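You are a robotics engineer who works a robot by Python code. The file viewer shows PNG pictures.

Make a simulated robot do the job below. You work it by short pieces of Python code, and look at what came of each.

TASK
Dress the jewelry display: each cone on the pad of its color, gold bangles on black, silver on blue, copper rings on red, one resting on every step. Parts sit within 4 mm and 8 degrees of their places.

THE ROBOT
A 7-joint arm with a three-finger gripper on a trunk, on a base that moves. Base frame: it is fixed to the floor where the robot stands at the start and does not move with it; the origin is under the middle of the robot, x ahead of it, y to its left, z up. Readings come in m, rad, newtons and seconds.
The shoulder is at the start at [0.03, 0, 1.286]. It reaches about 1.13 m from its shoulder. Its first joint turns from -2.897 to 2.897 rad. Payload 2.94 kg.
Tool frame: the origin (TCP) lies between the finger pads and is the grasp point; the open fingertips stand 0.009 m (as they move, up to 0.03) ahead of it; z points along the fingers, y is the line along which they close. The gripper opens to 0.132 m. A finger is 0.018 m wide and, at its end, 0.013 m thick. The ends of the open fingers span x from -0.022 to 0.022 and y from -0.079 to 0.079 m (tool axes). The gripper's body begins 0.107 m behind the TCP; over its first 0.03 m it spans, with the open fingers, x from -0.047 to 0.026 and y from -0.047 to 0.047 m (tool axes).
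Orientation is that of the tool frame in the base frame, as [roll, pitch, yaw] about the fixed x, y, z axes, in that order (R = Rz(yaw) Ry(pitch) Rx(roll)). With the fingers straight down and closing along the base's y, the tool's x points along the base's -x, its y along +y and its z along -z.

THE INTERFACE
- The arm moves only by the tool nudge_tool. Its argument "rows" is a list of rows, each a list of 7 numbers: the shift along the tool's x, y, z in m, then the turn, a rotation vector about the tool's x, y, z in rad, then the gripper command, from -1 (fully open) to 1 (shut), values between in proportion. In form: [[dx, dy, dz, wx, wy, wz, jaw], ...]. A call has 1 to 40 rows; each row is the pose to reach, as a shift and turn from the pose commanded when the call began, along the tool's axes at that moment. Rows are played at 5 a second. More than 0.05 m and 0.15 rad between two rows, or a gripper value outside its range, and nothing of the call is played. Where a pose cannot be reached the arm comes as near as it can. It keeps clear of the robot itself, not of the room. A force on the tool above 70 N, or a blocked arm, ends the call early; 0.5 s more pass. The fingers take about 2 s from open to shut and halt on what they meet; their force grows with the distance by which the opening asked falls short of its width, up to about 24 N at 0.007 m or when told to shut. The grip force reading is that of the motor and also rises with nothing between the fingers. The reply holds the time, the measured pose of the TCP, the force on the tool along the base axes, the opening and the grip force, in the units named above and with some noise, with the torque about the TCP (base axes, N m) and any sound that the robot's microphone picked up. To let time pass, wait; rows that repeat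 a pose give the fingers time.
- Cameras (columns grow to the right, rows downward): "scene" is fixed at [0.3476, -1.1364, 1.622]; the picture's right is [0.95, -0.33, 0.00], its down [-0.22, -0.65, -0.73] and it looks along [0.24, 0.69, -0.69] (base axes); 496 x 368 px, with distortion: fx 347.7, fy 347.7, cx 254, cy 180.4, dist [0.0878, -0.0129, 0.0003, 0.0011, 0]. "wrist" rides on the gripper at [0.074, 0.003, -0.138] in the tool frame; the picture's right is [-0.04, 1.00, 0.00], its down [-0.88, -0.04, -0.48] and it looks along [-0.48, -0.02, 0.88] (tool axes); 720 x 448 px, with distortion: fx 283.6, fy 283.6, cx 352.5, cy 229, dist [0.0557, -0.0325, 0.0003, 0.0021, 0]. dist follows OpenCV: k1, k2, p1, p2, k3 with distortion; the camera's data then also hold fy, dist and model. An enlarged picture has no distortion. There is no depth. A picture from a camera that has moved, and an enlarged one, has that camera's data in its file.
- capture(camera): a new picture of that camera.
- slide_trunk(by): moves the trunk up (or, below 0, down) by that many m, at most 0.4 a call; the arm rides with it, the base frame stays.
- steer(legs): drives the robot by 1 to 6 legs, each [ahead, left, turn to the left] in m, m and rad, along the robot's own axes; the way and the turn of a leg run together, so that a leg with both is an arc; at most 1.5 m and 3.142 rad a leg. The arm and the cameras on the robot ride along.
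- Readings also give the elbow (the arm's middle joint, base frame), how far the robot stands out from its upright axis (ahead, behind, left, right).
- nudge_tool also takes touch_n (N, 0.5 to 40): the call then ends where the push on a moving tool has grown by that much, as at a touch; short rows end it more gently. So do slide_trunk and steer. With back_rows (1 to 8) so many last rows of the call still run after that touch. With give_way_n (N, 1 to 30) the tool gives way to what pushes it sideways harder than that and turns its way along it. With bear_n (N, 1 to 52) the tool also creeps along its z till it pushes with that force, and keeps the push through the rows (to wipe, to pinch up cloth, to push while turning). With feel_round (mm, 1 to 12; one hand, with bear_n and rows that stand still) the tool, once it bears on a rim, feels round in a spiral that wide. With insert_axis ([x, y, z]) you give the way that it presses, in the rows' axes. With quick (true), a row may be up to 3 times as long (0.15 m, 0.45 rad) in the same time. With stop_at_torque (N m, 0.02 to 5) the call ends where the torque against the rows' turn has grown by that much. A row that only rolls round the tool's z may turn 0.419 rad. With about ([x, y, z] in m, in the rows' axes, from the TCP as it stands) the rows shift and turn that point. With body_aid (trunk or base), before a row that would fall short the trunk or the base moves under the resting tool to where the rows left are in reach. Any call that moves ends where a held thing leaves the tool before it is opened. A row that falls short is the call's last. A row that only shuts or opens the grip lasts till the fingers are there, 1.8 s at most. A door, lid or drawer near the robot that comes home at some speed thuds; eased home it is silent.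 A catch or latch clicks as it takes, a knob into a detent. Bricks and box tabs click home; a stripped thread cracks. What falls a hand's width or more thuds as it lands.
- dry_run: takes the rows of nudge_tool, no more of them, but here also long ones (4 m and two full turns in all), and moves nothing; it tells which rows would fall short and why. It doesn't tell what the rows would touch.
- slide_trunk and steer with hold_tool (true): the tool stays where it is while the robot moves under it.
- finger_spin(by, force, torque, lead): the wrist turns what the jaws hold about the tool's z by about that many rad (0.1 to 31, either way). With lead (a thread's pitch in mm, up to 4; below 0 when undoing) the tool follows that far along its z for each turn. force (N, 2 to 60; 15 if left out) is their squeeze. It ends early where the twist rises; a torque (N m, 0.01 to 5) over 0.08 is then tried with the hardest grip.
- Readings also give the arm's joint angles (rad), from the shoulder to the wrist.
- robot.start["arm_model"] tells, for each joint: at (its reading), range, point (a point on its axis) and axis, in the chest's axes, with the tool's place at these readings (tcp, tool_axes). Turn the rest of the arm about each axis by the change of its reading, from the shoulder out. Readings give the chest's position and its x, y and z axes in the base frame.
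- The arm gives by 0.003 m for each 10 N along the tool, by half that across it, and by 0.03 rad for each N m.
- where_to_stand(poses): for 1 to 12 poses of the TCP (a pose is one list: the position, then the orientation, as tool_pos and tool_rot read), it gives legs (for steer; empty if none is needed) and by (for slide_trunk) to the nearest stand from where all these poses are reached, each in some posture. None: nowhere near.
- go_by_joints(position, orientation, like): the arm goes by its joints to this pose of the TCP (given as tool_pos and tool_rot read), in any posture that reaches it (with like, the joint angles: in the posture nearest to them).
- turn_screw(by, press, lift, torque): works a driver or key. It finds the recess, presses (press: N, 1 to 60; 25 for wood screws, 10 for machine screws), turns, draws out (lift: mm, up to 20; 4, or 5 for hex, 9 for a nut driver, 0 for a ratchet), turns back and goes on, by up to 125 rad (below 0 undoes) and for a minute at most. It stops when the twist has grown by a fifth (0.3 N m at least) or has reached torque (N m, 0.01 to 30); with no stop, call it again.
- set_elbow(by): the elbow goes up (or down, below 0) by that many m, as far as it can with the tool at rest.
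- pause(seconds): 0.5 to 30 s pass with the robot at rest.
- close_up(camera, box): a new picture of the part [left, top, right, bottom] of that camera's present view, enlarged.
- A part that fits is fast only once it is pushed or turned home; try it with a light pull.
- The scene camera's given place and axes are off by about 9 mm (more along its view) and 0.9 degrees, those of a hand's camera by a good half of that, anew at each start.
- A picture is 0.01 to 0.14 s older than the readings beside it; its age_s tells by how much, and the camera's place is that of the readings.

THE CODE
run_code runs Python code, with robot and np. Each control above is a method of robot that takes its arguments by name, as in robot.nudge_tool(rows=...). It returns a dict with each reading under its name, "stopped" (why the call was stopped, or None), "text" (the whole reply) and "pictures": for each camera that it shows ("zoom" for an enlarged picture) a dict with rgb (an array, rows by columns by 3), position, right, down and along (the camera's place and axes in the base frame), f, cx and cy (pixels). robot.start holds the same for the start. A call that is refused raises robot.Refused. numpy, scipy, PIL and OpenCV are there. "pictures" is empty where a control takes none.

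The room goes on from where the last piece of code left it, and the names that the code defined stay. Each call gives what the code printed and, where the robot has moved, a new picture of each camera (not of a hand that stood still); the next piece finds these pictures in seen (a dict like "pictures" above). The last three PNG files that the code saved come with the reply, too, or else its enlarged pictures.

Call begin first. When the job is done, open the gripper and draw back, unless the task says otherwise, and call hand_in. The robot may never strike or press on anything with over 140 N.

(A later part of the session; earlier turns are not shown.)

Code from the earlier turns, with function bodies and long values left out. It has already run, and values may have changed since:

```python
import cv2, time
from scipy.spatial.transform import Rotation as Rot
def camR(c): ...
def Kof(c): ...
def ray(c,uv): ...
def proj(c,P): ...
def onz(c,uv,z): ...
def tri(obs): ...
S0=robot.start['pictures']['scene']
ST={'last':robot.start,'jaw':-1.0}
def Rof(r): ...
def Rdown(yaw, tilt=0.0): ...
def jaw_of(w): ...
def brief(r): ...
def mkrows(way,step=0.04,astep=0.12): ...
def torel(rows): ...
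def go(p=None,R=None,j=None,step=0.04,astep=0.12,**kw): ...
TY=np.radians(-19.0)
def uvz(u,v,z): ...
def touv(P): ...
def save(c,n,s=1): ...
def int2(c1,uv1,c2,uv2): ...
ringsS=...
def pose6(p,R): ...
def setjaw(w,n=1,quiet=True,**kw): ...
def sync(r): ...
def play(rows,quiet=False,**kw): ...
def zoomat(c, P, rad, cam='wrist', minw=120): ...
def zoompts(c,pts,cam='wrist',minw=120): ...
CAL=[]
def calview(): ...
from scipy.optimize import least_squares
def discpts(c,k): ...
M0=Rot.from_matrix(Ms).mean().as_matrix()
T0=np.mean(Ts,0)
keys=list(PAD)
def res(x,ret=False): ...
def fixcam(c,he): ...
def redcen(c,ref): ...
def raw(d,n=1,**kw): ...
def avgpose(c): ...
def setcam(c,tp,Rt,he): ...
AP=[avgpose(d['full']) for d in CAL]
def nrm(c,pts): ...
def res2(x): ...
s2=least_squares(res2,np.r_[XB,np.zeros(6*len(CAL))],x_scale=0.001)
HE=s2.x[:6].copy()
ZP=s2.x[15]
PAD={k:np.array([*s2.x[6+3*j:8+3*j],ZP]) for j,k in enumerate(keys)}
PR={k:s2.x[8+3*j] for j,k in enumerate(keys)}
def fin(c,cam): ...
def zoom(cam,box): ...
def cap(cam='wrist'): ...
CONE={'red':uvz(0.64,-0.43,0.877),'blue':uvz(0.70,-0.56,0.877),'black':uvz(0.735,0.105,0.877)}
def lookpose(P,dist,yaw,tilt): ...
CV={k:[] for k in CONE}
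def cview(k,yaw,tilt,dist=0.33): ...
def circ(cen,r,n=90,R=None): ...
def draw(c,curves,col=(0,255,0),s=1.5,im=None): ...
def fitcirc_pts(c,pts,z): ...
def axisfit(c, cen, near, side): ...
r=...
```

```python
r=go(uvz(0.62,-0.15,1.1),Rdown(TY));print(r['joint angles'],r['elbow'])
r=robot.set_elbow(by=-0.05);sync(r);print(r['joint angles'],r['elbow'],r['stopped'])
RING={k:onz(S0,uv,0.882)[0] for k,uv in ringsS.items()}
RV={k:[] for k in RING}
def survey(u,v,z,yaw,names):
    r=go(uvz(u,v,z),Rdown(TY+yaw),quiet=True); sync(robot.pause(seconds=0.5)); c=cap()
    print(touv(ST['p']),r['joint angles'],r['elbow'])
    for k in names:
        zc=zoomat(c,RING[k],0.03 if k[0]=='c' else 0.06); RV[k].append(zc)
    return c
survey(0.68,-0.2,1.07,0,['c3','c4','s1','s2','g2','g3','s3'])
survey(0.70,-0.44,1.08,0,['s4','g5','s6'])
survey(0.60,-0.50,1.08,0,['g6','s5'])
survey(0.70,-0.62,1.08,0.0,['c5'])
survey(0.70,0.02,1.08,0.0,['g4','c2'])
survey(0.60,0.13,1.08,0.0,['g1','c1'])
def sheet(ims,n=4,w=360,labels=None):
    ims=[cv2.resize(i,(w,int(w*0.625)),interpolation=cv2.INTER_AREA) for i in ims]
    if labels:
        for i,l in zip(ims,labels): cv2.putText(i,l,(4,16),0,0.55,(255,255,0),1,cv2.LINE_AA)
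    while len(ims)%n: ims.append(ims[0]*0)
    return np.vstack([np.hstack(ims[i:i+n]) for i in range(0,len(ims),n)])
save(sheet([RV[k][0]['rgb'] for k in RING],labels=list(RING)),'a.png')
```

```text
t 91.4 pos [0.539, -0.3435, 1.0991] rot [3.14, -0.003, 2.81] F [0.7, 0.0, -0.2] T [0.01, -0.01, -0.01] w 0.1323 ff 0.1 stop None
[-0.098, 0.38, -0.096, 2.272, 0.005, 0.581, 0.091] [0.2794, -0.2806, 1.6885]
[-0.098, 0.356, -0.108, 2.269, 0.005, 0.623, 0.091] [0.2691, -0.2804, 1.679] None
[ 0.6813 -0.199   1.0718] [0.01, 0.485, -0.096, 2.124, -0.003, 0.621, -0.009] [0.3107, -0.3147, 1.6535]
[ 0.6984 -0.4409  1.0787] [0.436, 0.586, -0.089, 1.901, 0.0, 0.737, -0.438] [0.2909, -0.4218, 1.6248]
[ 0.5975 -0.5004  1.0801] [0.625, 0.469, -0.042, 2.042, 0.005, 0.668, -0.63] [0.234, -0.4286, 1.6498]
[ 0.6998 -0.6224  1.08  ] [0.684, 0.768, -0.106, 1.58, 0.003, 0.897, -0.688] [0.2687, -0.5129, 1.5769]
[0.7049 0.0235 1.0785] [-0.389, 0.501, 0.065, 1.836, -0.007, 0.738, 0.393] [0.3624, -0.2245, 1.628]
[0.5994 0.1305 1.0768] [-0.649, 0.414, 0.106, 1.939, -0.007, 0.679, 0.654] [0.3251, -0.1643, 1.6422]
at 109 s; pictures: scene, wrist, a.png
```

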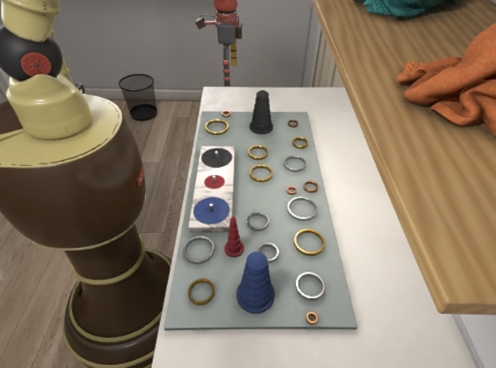

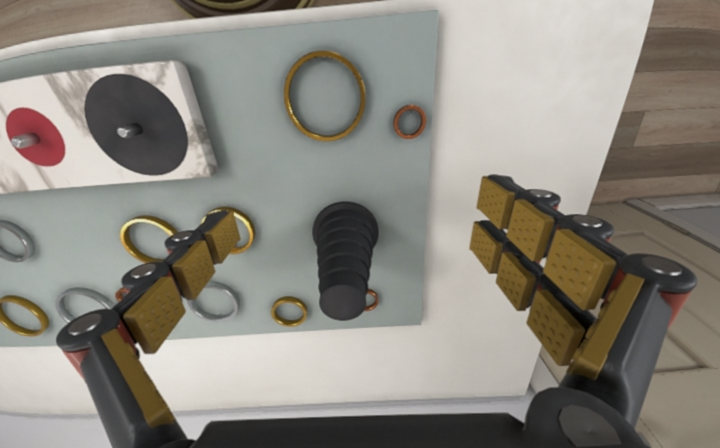

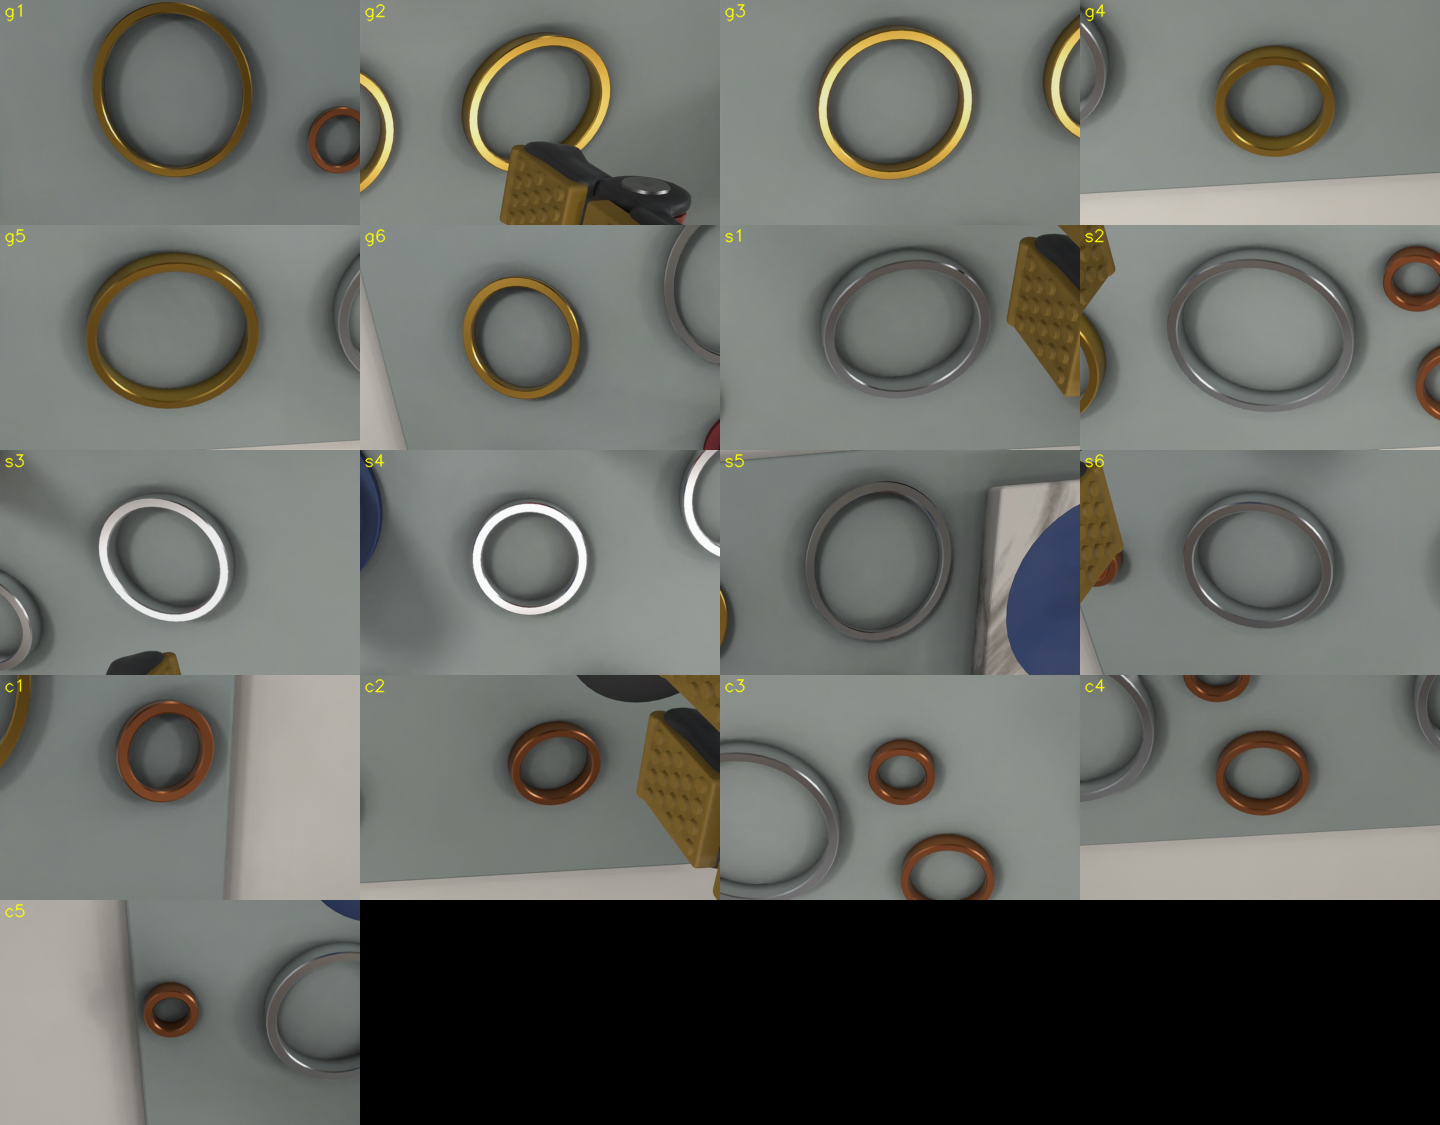

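```python
def prep(c,sig=0.9):
    key='g%.1f'%sig
    if key not in c:
        im=np.log(c['rgb'].astype(np.float32)+15)
        c[key]=cv2.GaussianBlur(im,(0,0),sig)
    return c[key]
def samp(im,P):
    return cv2.remap(im,P[...,0].astype(np.float32),P[...,1].astype(np.float32),cv2.INTER_LINEAR,borderMode=cv2.BORDER_REPLICATE)
def pj(c,P):
    if 'dist' in c: return proj(c,P)
    q=(P-c['position'])@camR(c); return np.c_[c['f']*q[:,0]/q[:,2]+c['cx'],c['f']*q[:,1]/q[:,2]+c['cy']]
def edgefit(cs,model,x0,ranges=(8,5,3,2),prior=None,thr=0.012,masks=None):
    # model(x,c)-> P(N,3),T(N,3),vis(N)
    x=np.array(x0,float)
    for rg in ranges:
        D=[]
        for ci,c in enumerate(cs):
            P,T,vis=model(x,c);q=pj(c,P);t=pj(c,P+T*1e-4)-q;t/=np.linalg.norm(t,axis=1)[:,None]+1e-12;n=np.c_[-t[:,1],t[:,0]]
            H,W=c['rgb'].shape[:2];vis=vis&(q[:,0]>4)&(q[:,0]<W-5)&(q[:,1]>4)&(q[:,1]<H-5)
            if c.get('mask') is not None: vis&=~c['mask'][np.clip(q[:,1].astype(int),0,H-1),np.clip(q[:,0].astype(int),0,W-1)]
            s=np.arange(-rg-1,rg+1.01,0.25);im=prep(c)
            pr=sum(samp(im,q[:,None]+n[:,None]*s[None,:,None]+t[:,None]*o) for o in(-1.5,0,1.5))/3
            g=np.linalg.norm(pr[:,4:]-pr[:,:-4],axis=2);s=s[2:-2]
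            loc=np.zeros_like(g,bool);loc[:,1:-1]=(g[:,1:-1]>=g[:,2:])&(g[:,1:-1]>g[:,:-2])
            sc=np.where(loc,np.sqrt(g)*np.exp(-0.5*(s/rg)**2),0);i=sc.argmax(1);ar=np.arange(len(i))
            gm=g[ar,i];ok=vis&(sc[ar,i]>0)&(gm>thr)
            D.append((ok,(q+n*s[i][:,None])[ok],n[ok],np.clip(gm[ok]/0.06,0.3,1),vis.sum()))
        def rs(y):
            o=[((pj(c,model(y,c)[0][ok])-m)*n).sum(1)*w for c,(ok,m,n,w,_) in zip(cs,D)]
            if prior is not None: o.append(prior(y))
            return np.concatenate(o)
        f=least_squares(rs,x,loss='cauchy',f_scale=max(0.5,rg/4),x_scale=0.001,max_nfev=20);x=f.x
    npr=0 if prior is None else len(prior(x));e=f.fun[:len(f.fun)-npr]
    return x,dict(med=float(np.median(abs(e))),inl=float((abs(e)<1).sum()/max(1,sum(d[4] for d in D))),n=len(e))
NA=96;AA=np.arange(NA)*2*np.pi/NA;EE=np.c_[np.cos(AA),np.sin(AA),0*AA];TT=np.c_[-np.sin(AA),np.cos(AA),0*AA]
def ringcurves(cen,Ro,Ri,h,cam,R=np.eye(3),bottom=True):
    # cen = centre of the ring's bottom face
    E=EE@R.T;T=TT@R.T;ax=R[:,2]
    Ps=[cen+ax*h+E*Ro,cen+ax*h+E*Ri,cen+E*Ro,cen+E*Ri]
    def facing(P): 
        d=cam-P;return (d*E).sum(1)/np.linalg.norm(d,axis=1)
    vs=[np.ones(NA,bool),np.ones(NA,bool),(facing(Ps[2])>0.12)&bottom,(facing(Ps[3])<-0.12)&bottom]
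    return np.vstack(Ps),np.vstack([T]*4),np.concatenate(vs)
ZM=0.879
def score_map(c,modelf,grid):
    im=prep(c,1.5);out=[]
    gx=cv2.Sobel(im,cv2.CV_32F,1,0)/8;gy=cv2.Sobel(im,cv2.CV_32F,0,1)/8
    for x in grid:
        P,T,vis=modelf(x,c);P=P[vis][::2];T=T[vis][::2];q=pj(c,P);t=pj(c,P+T*1e-4)-q;t/=np.linalg.norm(t,axis=1)[:,None]
        a=samp(gx,q[None])[0]*-t[:,1:2]+samp(gy,q[None])[0]*t[:,0:1]
        out.append(np.minimum(np.linalg.norm(a,axis=1),0.06).mean())
    return np.array(out)
def mfree(x,c): return ringcurves(np.array([x[0],x[1],ZM]),x[2],x[3],x[4],c['position'])
def rectify(c,cen,z,half,res=0.0003):
    g=np.arange(-half,half,res);X,Y=np.meshgrid(g+cen[0],g+cen[1]);q=pj(c,np.c_[X.ravel(),Y.ravel(),np.full(X.size,z)]).reshape(*X.shape,2)
    return samp(prep(c,0.9),q),g
def coarse_ring(c,cen,z,radii,wd,srch=0.02):
    res=0.0004;half=max(radii)+srch+0.003;im,g=rectify(c,cen,z,half,res)
    gm=np.minimum(np.sqrt((cv2.Sobel(im,cv2.CV_32F,1,0)**2+cv2.Sobel(im,cv2.CV_32F,0,1)**2).sum(2))/8,0.08);best=(-1,)
    for Ro in radii:
        n=int(Ro/res)+4;yy,xx=np.mgrid[-n:n+1,-n:n+1];d=np.hypot(xx,yy)*res
        k=(np.exp(-0.5*((d-Ro)/res)**2)+np.exp(-0.5*((d-Ro+wd)/res)**2)).astype(np.float32);k/=k.sum()
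        m=cv2.filter2D(gm,-1,k,borderType=cv2.BORDER_CONSTANT);m[abs(g)>srch,:]=0;m[:,abs(g)>srch]=0
        i,j=np.unravel_index(m.argmax(),m.shape)
        if m[i,j]>best[0]: best=(m[i,j],cen[0]+g[j],cen[1]+g[i],Ro)
    return best
DIM={};ims=[]
for k in RING:
    c=RV[k][0];cu=k[0]=='c';wd=0.004 if cu else 0.005
    b=coarse_ring(c,RING[k],ZM+0.008,np.arange(0.01,0.025,0.0005) if cu else np.arange(0.024,0.046,0.0005),wd,0.025)
    x,info=edgefit([c],mfree,[b[1],b[2],b[3],b[3]-wd,0.008],ranges=(5,4,3,2))
    DIM[k]=x[2:];RING[k]=np.array([x[0],x[1],ZM]);print(k,touv(RING[k]),(x[2:]*1000).round(2),info)
    P,T,v=mfree(x,c);ims.append(draw(c,[P[v]],s=1))
save(sheet(ims,labels=list(RING)),'a.png')
```

```text
g1 [0.5499 0.1033 0.879 ] [41.82 37.18  9.81] {'med': 0.2523005751898363, 'inl': 0.9617021276595744, 'n': 235}
g2 [ 0.7019 -0.0449  0.879 ] [32.59 28.92 11.33] {'med': 0.21263936243901652, 'inl': 0.8413284132841329, 'n': 246}
g3 [ 0.7121 -0.1486  0.879 ] [35.48 31.81 11.67] {'med': 0.2193528735117019, 'inl': 0.9122137404580153, 'n': 259}
g4 [0.8493 0.0161 0.879 ] [27.23 22.7   9.59] {'med': 0.24774417670400084, 'inl': 0.9853479853479854, 'n': 273}
g5 [ 0.8355 -0.4129  0.879 ] [38.9  34.36  9.61] {'med': 0.23367935716462343, 'inl': 0.978021978021978, 'n': 273}
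g6 [ 0.573  -0.5589  0.879 ] [30.15 25.46  9.71] {'med': 0.20697686386211134, 'inl': 0.9262295081967213, 'n': 243}
s1 [ 0.8236 -0.0964  0.879 ] [36.27 31.59  8.09] {'med': 0.3691096241079579, 'inl': 0.8545454545454545, 'n': 275}
s2 [ 0.8303 -0.2938  0.879 ] [42.2  37.52  7.95] {'med': 0.39530103133108857, 'inl': 0.843065693430657, 'n': 271}
s3 [ 0.7036 -0.3443  0.879 ] [29.82 26.07  9.55] {'med': 0.24017279565450805, 'inl': 0.9481481481481482, 'n': 259}
s4 [ 0.7278 -0.4482  0.879 ] [26.84 23.04  9.34] {'med': 0.1906211810705384, 'inl': 0.9343629343629344, 'n': 244}
s5 [ 0.5523 -0.4455  0.879 ] [39.   34.24  9.63] {'med': 0.13460217823454151, 'inl': 0.9152542372881356, 'n': 226}
s6 [ 0.825  -0.5375  0.879 ] [33.24 28.57  7.88] {'med': 0.4084677737542794, 'inl': 0.8540145985401459, 'n': 270}
c1 [0.5775 0.1927 0.879 ] [17.1  13.22  7.81] {'med': 0.23754097906706717, 'inl': 0.98, 'n': 250}
c2 [0.8324 0.1354 0.879 ] [19.61 15.74  7.5 ] {'med': 0.22637351629828428, 'inl': 0.9854014598540146, 'n': 274}
c3 [ 0.8043 -0.221   0.879 ] [14.68 10.81  7.65] {'med': 0.2384872599715284, 'inl': 1.0, 'n': 274}
c4 [ 0.8631 -0.2031  0.879 ] [22.03 18.21  7.66] {'med': 0.2307692842393064, 'inl': 0.9927536231884058, 'n': 276}
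c5 [ 0.8214 -0.6158  0.879 ] [12.25  8.29  7.46] {'med': 0.219270277677684, 'inl': 0.9632352941176471, 'n': 270}
at 109 s; pictures: a.png
```

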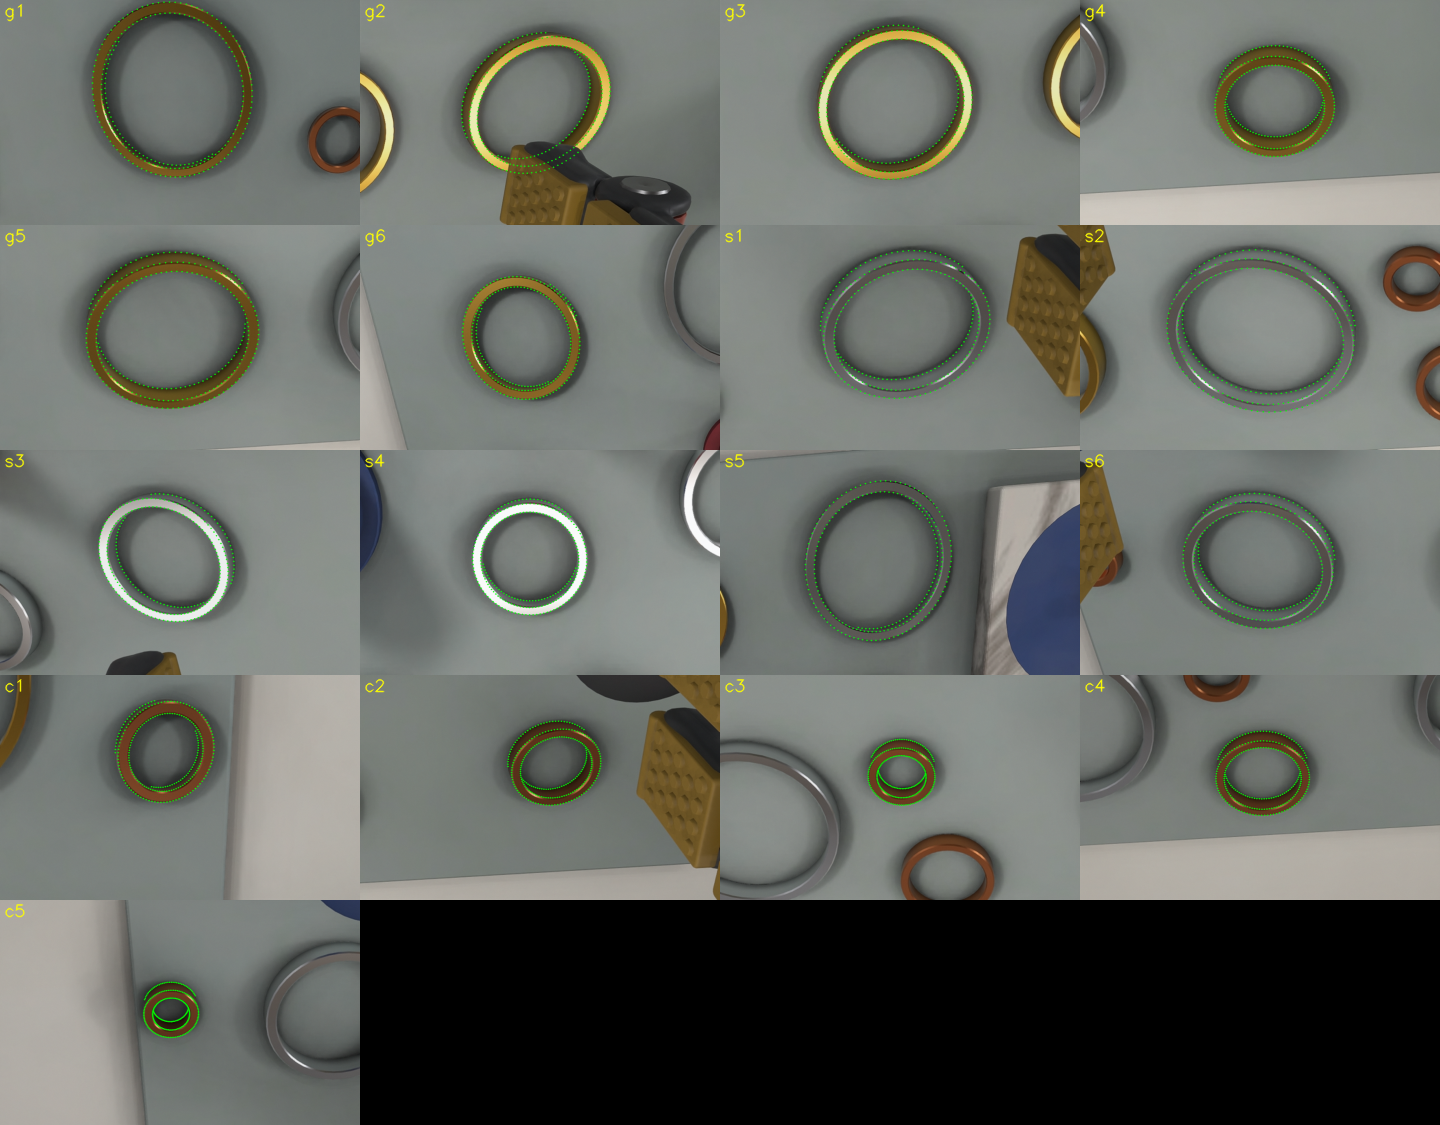

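```python
ORDER={'black':['g1','g5','g3','g2','g6','g4'],'blue':['s2','s5','s1','s6','s3','s4'],'red':['c4','c2','c1','c3','c5']}
def conecurves(base,G,cam,R=np.eye(3),levels=None,flbot=True):
    # G: rf,hf,r0,dr,ht,n,tiph
    rf,hf,r0,dr,ht,n,tiph=G;n=int(n)
    rs=[rf]+[r0-dr*i for i in range(n)];zt=[hf+ht*i for i in range(n+1)];zb=[0]+zt[:-1]
    cl=R.T@(cam-base);Ps=[];vs=[]
    def visible(P,skip):
        v=np.ones(len(P),bool);d=cl-P
        for j in range(n+1):
            if zt[j]<=P[0,2]+1e-6: continue
            t0=np.maximum((zb[j]-P[:,2])/d[:,2],0);t1=(zt[j]-P[:,2])/d[:,2]
            if j==skip: continue
            ts=np.clip(-(P[:,:2]*d[:,:2]).sum(1)/(d[:,:2]**2).sum(1),t0,t1)
            v&=np.linalg.norm(P[:,:2]+d[:,:2]*ts[:,None],axis=1)>rs[j]+0.0005
        t1=(zt[-1]+tiph*0.7-P[:,2])/d[:,2]
        if P[0,2]<zt[-1]-1e-6: v&=np.linalg.norm(P[:,:2]+d[:,:2]*t1[:,None],axis=1)>rs[-1]*0.6
        return v
    for j in range(n+1):
        if levels is not None and j not in levels: continue
        P=EE*rs[j]+[0,0,zt[j]];d=cl-P;fc=(d*EE).sum(1)/np.linalg.norm(d,axis=1)
        Ps.append(P);vs.append(visible(P,-1)&((j<n)|(fc>-0.1)))
        if j>0 or flbot:
            if levels is not None and j>0 and j-1 not in levels: continue
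            P=EE*rs[j]+[0,0,zb[j]];d=cl-P;fc=(d*EE).sum(1)/np.linalg.norm(d,axis=1)
            Ps.append(P);vs.append(visible(P,j)&(fc>0.08))
    return base+np.vstack(Ps)@R.T,np.vstack([TT@R.T]*len(Ps)),np.concatenate(vs)
G={'red':[0.025,0.006,0.0171,0.00245,0.0216,5,0.014],'blue':[0.0441,0.006,0.0365,0.003,0.0216,6,0.008],'black':[0.0434,0.006,0.036,0.0029,0.0216,6,0.008]}
ims=[]
for k in CONE:
    c=CV[k][0]
    m=lambda x,c:conecurves(np.array([x[0],x[1],ZM]),[*x[2:7],*G[k][5:]],c['position'])
    x,info=edgefit([c],m,[*CONE[k][:2],*G[k][:5]],ranges=(4,3,2,2))
    G[k][:5]=x[2:7];CONE[k]=np.array([x[0],x[1],ZM]);print(k,touv(CONE[k]),(x[2:]*1000).round(2),info)
    P,T,v=m(x,c);ims.append(draw(c,[P[v]],s=1))
save(sheet(ims,n=2,w=720),'a.png')
r=go(uvz(0.715,-0.245,1.08),Rdown(TY),quiet=True)
r=go(uvz(0.715,-0.245,1.06),Rdown(TY+np.pi/2),jaw_of(0.085));print(r['joint angles'],r['elbow'])
r=go(uvz(0.715,-0.245,0.94),step=0.025)
```

```text
red [ 0.6393 -0.4351  0.879 ] [25.04  6.08 17.23  2.48 21.64] {'med': 0.2628906758660574, 'inl': 0.792, 'n': 618}
blue [ 0.6974 -0.5616  0.879 ] [44.33  5.92 36.47  2.97 21.68] {'med': 0.3403720759837948, 'inl': 0.8793363499245852, 'n': 662}
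black [0.7124 0.1123 0.879 ] [44.29  5.99 36.55  3.   21.59] {'med': 0.27721402957780394, 'inl': 0.8601823708206687, 'n': 635}
t 115.4 pos [0.5978, -0.463, 1.0625] rot [3.14, 0.003, -1.905] F [0.0, -0.2, 0.5] T [0.01, 0.01, -0.01] w 0.0848 ff 0.1 stop None
[0.091, 0.414, 0.19, 1.861, 0.007, 0.674, -1.665] [0.3314, -0.3405, 1.6296]
t 116.9 pos [0.6003, -0.4666, 0.9378] rot [3.139, 0.005, -1.905] F [0.1, -0.4, -0.2] T [0.0, 0.01, 0.01] w 0.0848 ff 0.1 stop None
at 117 s; pictures: scene, wrist, a.png
```

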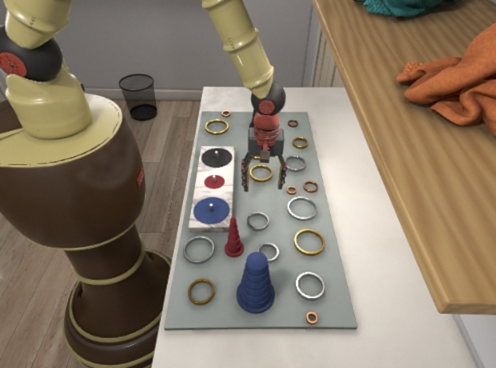

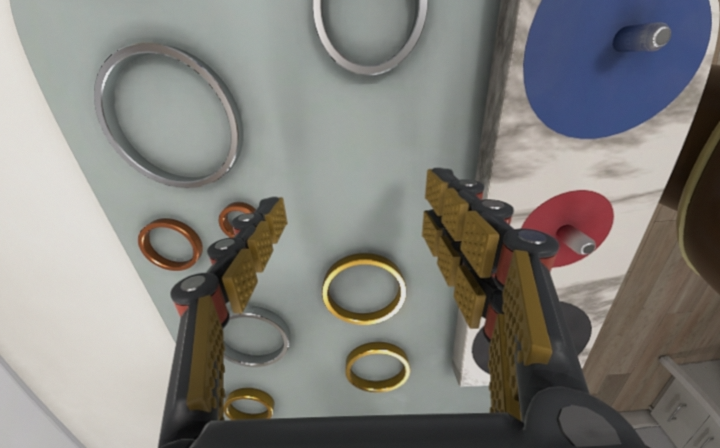

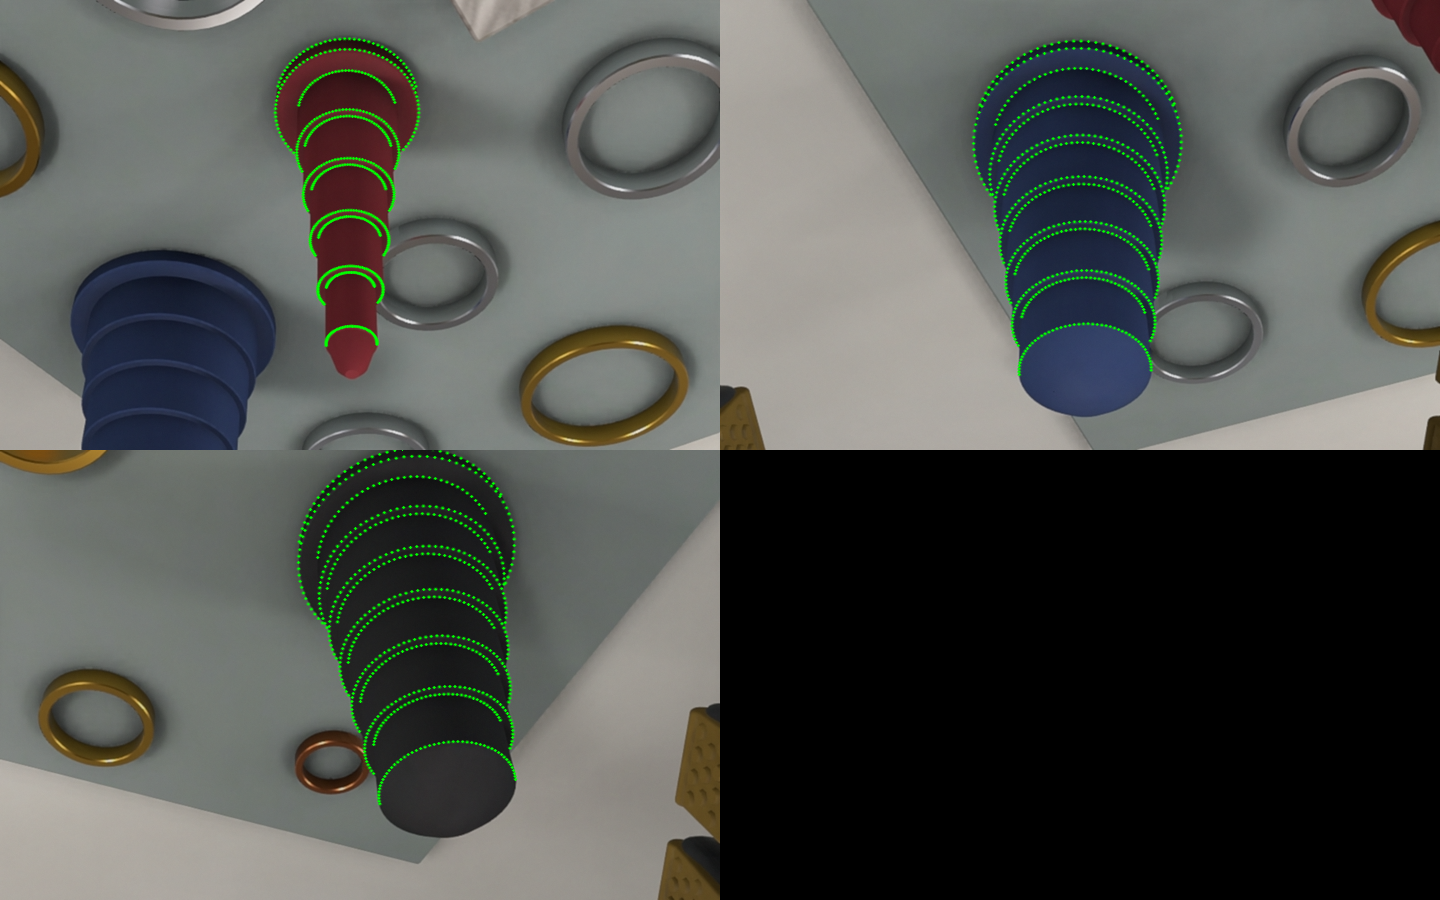

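```python
def touch(dz,n=3.0,step=0.002,**kw):
    rows=mkrows([(ST['p']+[0,0,dz],None,None)],step=step)
    return play(rows,quiet=True,touch_n=n,**kw)
r=go(uvz(0.715,-0.245,0.92),Rdown(TY+np.pi/2),step=0.02,quiet=True)
TCH=[]
r=touch(-0.026,3);print(r['text'])
r=robot.pause(seconds=1);sync(r);print(r['tool_pos'],r['mean force'])
c=cap();save(zoom('wrist',[250,140,490,290]),'a.png',1.5)
s0=cap('scene');save(zoompts(s0,[ST['p']+[0,0,0.05],ST['p']-[0,0,0.04]],'scene'),'b.png',2)
```

```text
t: 121.0
tool_pos: [0.592, -0.4623, 0.8984]
tool_rot: [-3.137, 0.003, -1.898]
ft_force: [0.1, 0.0, 0.1]
wrist_torque: [-0.02, -0.02, -0.01]
grip_width: 0.0848
finger_force: 0.0
joint angles: [0.096, 0.649, 0.33, 1.784, 0.012, 0.37, -1.686]
elbow: [0.4093, -0.3823, 1.5374]
joints allow a turn about the tool's z of: [4.538, -1.222]
trunk travel left (down, up): [-0.333, 0.207]
robot x, y, heading: [0.0687, -0.2279, -0.334]
stands out: [0.634, 0.293, 0.27, 0.27]
chest position: [0.0769, -0.2308, 1.2679]
chest axes: [[0.945, -0.3271, -0.0054], [0.3271, 0.945, -0.0005], [0.0052, -0.0013, 1.0]]
stopped in row 14: the force on the tool changed by as much as was asked; the commanded pose now lies on the row's line, as far along as the tool got
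[0.5919, -0.4624, 0.8985] [0.03, -0.19, 0.07]
at 122 s; pictures: scene, wrist, a.png, b.png
```

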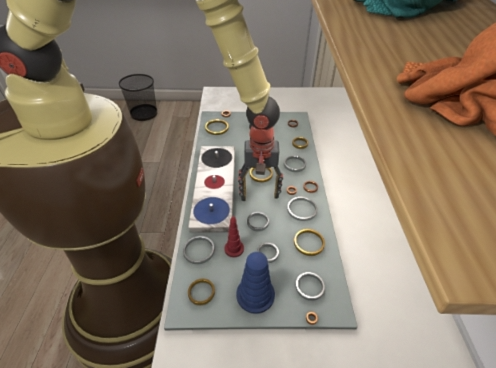

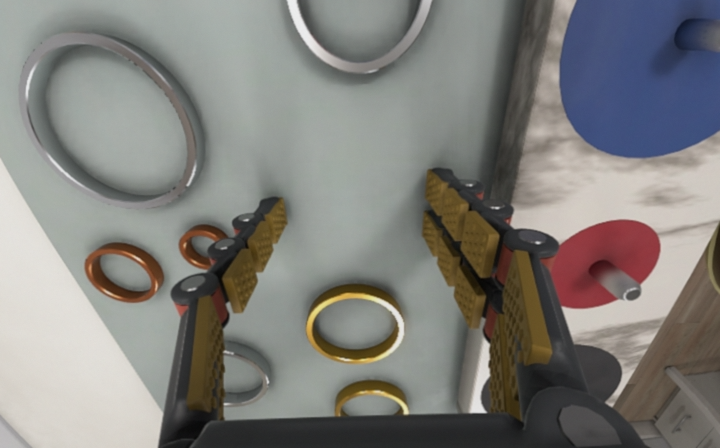

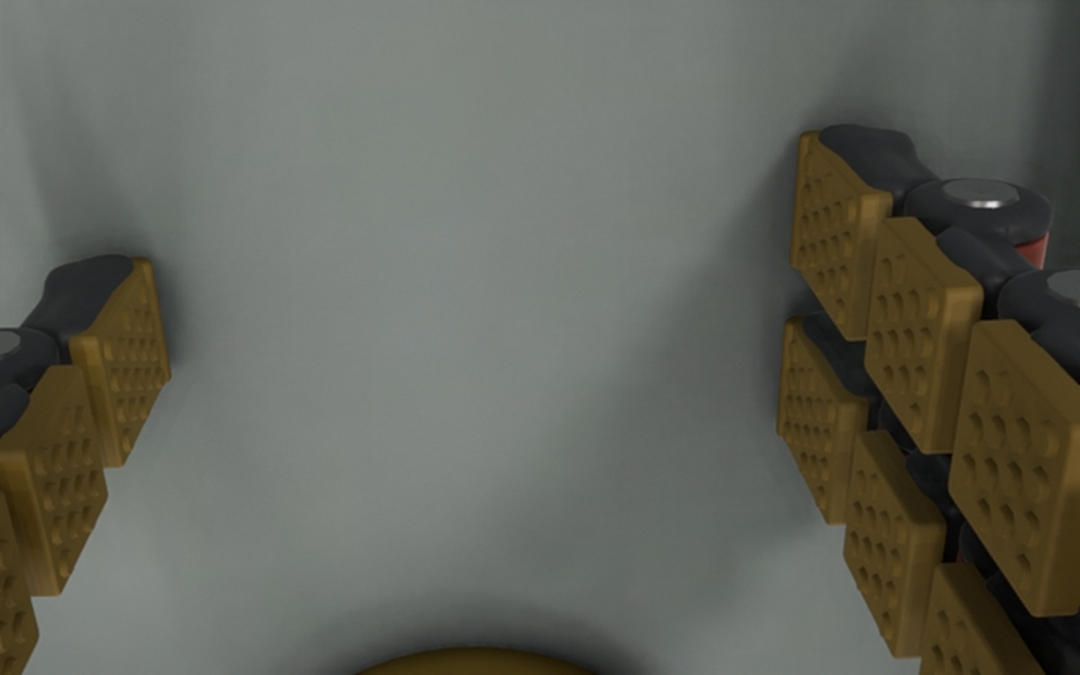

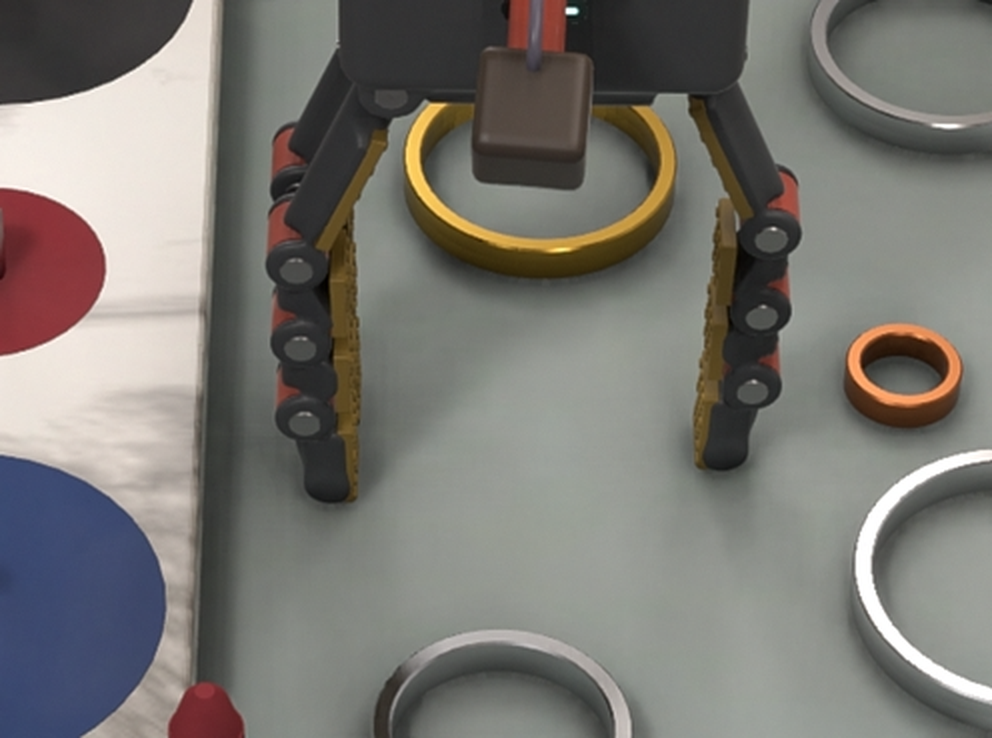

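```python
def log(tag=''):
    r=ST['last'];print(tag,touv(ST['p']),(Rot.from_matrix(ST['R']@Rdown(TY+np.pi/2).T).as_rotvec()*1000).round(0),'F',r['ft_force'],'w',r['grip_width'],'trunk',r['trunk travel left (down, up)'][0],r['joint angles'][1:4],r['stopped'] and r['stopped'][:20])
TV=[];FZ={}
for w in (0.085,0.098,0.07,0.055,0.04,0.025):
    raw((0,0,0.01),2);log('up')
    setjaw(w,2);log('jaw')
    r=touch(-0.016,3,step=0.001);log('touch %.3f'%w)
    TCH.append((r['grip_width'],ST['p'][2]))
    sync(robot.pause(seconds=0.5));c=cap();TV.append(zoomat(c,RING['g3'],0.05));FZ[w]=zoom('wrist',[260,150,470,281])
raw((0,0,0.02),2);log()
print(TCH)
```

```text
up [ 0.7111 -0.2431  0.9078] [ 1. -5.  4.] F [0.1, -0.2, 0.0] w 0.0848 trunk -0.333 [0.63, 0.325, 1.792] None
jaw [ 0.7111 -0.2431  0.9078] [ 1. -5.  4.] F [0.6, -0.5, -0.5] w 0.0848 trunk -0.333 [0.63, 0.325, 1.792] None
touch 0.085 [ 0.7092 -0.2434  0.8982] [ 2. -3.  4.] F [0.3, -0.2, 2.3] w 0.0848 trunk -0.333 [0.648, 0.332, 1.782] stopped in row 13: t
up [ 0.7107 -0.2453  0.9073] [ 1. -5.  4.] F [-0.4, -0.4, -0.6] w 0.0848 trunk -0.333 [0.63, 0.328, 1.791] None
jaw [ 0.7108 -0.2448  0.9077] [ 2. -3.  2.] F [0.4, 0.4, 1.2] w 0.0977 trunk -0.333 [0.63, 0.326, 1.789] None
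touch 0.098 [ 0.7107 -0.2455  0.8948] [ 2. -3.  2.] F [0.4, -0.6, 0.7] w 0.0977 trunk -0.333 [0.653, 0.335, 1.775] stopped in row 17: t
up [ 0.7106 -0.2445  0.9043] [ 2. -3.  4.] F [-0.9, -0.3, 0.9] w 0.0977 trunk -0.333 [0.634, 0.333, 1.785] None
jaw [ 0.7106 -0.2447  0.904 ] [ 3. -4.  5.] F [-0.4, -0.8, -0.8] w 0.0694 trunk -0.333 [0.635, 0.333, 1.784] None
touch 0.070 [ 0.7111 -0.2445  0.9003] [ 1. -3.  6.] F [1.4, -0.6, 1.5] w 0.0694 trunk -0.333 [0.642, 0.335, 1.778] stopped in row 7: th
up [ 0.7119 -0.2432  0.9091] [ 3. -4.  5.] F [-0.5, 0.3, 0.4] w 0.0694 trunk -0.333 [0.625, 0.33, 1.787] None
jaw [ 0.7121 -0.2428  0.9094] [ 1. -3.  5.] F [-0.7, 0.3, -0.2] w 0.0548 trunk -0.333 [0.625, 0.33, 1.785] None
touch 0.055 [ 0.7119 -0.244   0.9013] [ 2. -1.  5.] F [0.1, 0.3, 0.3] w 0.0548 trunk -0.333 [0.637, 0.337, 1.778] stopped in row 12: t
up [ 0.7118 -0.2433  0.9128] [ 1. -3.  5.] F [-0.2, 0.2, 0.7] w 0.0548 trunk -0.333 [0.623, 0.332, 1.785] None
jaw [ 0.7128 -0.2443  0.9119] [ 2. -1.  5.] F [-0.6, 0.1, 0.1] w 0.0396 trunk -0.333 [0.623, 0.332, 1.784] None
touch 0.040 [ 0.7115 -0.2435  0.9016] [ 2. -1.  5.] F [-0.1, -0.1, 0.0] w 0.0396 trunk -0.333 [0.637, 0.339, 1.775] stopped in row 12: t
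up [ 0.7117 -0.2439  0.9107] [ 2. -1.  5.] F [-0.4, -0.1, 0.1] w 0.0396 trunk -0.333 [0.62, 0.333, 1.784] None
jaw [ 0.7119 -0.2435  0.911 ] [ 2. -1.  5.] F [0.5, -0.4, 0.1] w 0.0246 trunk -0.333 [0.62, 0.333, 1.782] None
touch 0.025 [ 0.7106 -0.2445  0.9023] [ 2. -1.  5.] F [0.1, 0.6, -0.1] w 0.0246 trunk -0.333 [0.635, 0.342, 1.773] stopped in row 14: t
 [ 0.7122 -0.2464  0.9199] [ 2. -1.  5.] F [0.0, -0.5, -1.1] w 0.0246 trunk -0.333 [0.604, 0.332, 1.787] None
[(0.0848, np.float64(0.8982)), (0.0977, np.float64(0.8948)), (0.0694, np.float64(0.9003)), (0.0548, np.float64(0.9013)), (0.0396, np.float64(0.9016)), (0.0246, np.float64(0.9023))]
at 154 s; pictures: scene, wrist, 269_zoom.png, 275_zoom.png, 276_zoom.png
```

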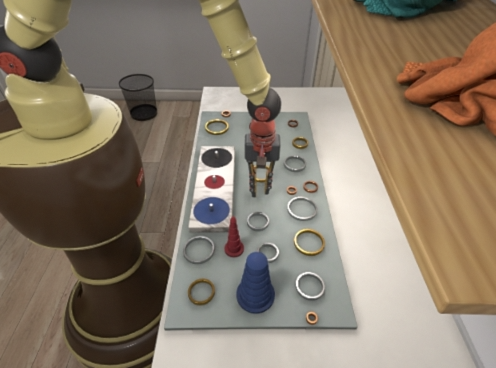

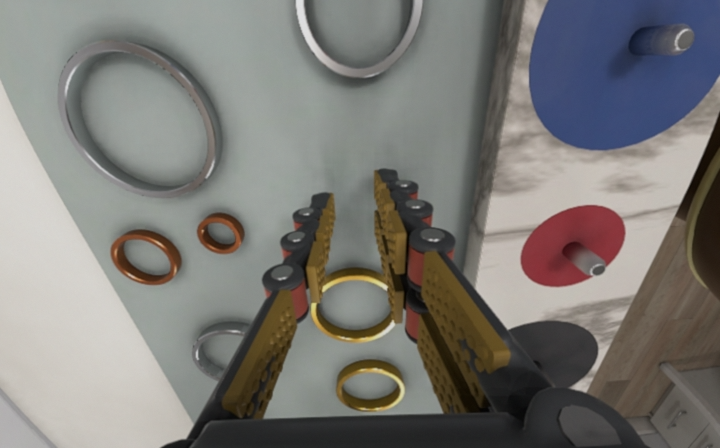

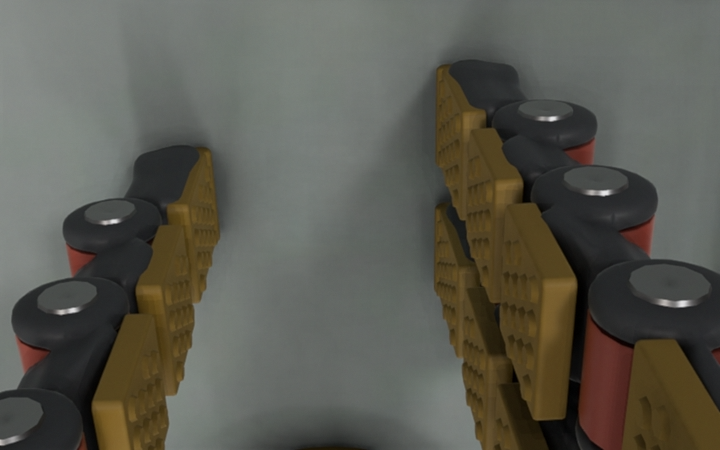

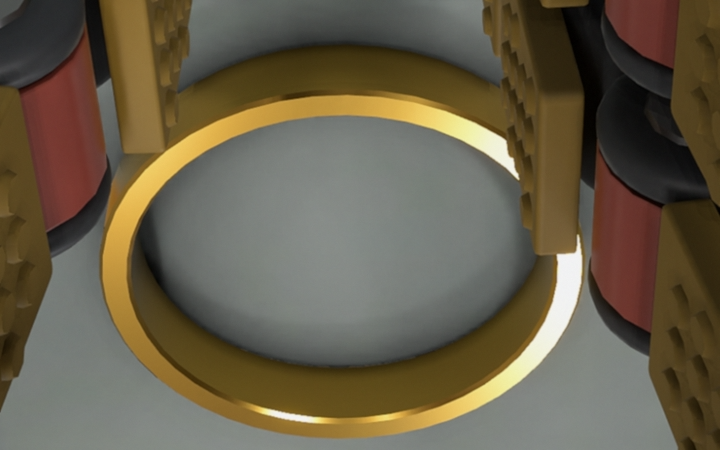

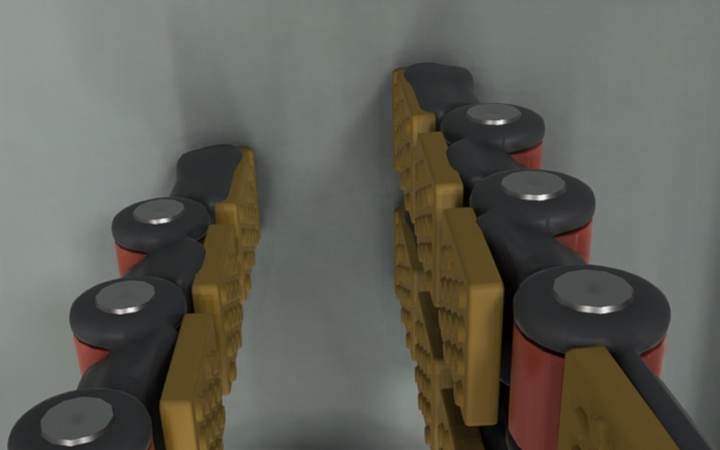

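```python
def reloc(c,k,z,dim,srch=0.015):
    b=coarse_ring(c,RING[k],z+dim[2],[dim[0]],dim[0]-dim[1],srch)
    return b[1:3]
# per view fit at two assumed heights -> radius vs height lines cross at the true height
for z in (0.870,0.873,0.876):
    ZM=z;o=[]
    for c in [RV['g3'][0]]+TV[:4]:
        b=coarse_ring(c,RING['g3'],z+0.0098,np.arange(0.034,0.04,0.0004),0.0045,0.015)
        x,info=edgefit([c],mfree,[b[1],b[2],b[3],b[3]-0.0045,0.0098],ranges=(6,4,3,2));o.append([*touv([x[0],x[1],0])[:2]*1000,(x[2]+x[3])*500,x[4]*1000])
    print(z,'\n',np.array(o).round(2))
# pads seen from near
c=cap();zc=zoomat(c,PAD['red'],0.04);save(zc,'a.png',1.5);PEGV=zc
for z in (0.895,0.897,0.899):
    P=onz(zc,discpts(zc,'red'),z)[:,:2];f=least_squares(lambda y:(np.linalg.norm(P-y[:2],axis=1)-y[2])*1000,[*P.mean(0),0.03],loss='cauchy',f_scale=0.1).x;print(z,f,PAD['red'],PR['red'])
def totool(c,P): return (np.atleast_2d(P)-c['tp'])@c['tR']
def onplane_tool(c,uv,ax,val):
    v=ray(c,uv)@c['tR'];p=totool(c,c['position'])[0];return p+v*((val-p[ax])/v[:,ax])[:,None]
save(FZ[0.085],'b.png',1.5)
```

```text
0.87 
 [[ 714.94 -147.32   34.57   11.95]
 [ 713.69 -143.73   34.97   11.23]
 [ 714.36 -144.97   34.81   11.21]
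 [ 714.11 -145.29   34.8    11.19]
 [ 715.22 -145.05   34.85   11.19]]
0.873 
 [[ 713.99 -147.76   34.26   11.88]
 [ 713.59 -146.85   34.33   11.  ]
 [ 714.27 -148.16   34.16   10.99]
 [ 714.02 -148.34   34.18   10.96]
 [ 715.13 -148.11   34.22   10.99]]
0.876 
 [[ 713.06 -148.21   33.95   11.81]
 [ 713.49 -149.99   33.69   10.8 ]
 [ 714.18 -151.37   33.51   10.78]
 [ 713.94 -151.43   33.55   10.77]
 [ 715.04 -151.17   33.6    10.78]]
0.895 [ 0.4719 -0.3834  0.0317] [ 0.4721 -0.3847  0.8971] 0.03138545466861182
0.897 [ 0.4731 -0.3852  0.0313] [ 0.4721 -0.3847  0.8971] 0.03138545466861182
0.899 [ 0.4743 -0.387   0.0309] [ 0.4721 -0.3847  0.8971] 0.03138545466861182
at 154 s; pictures: a.png, b.png
```

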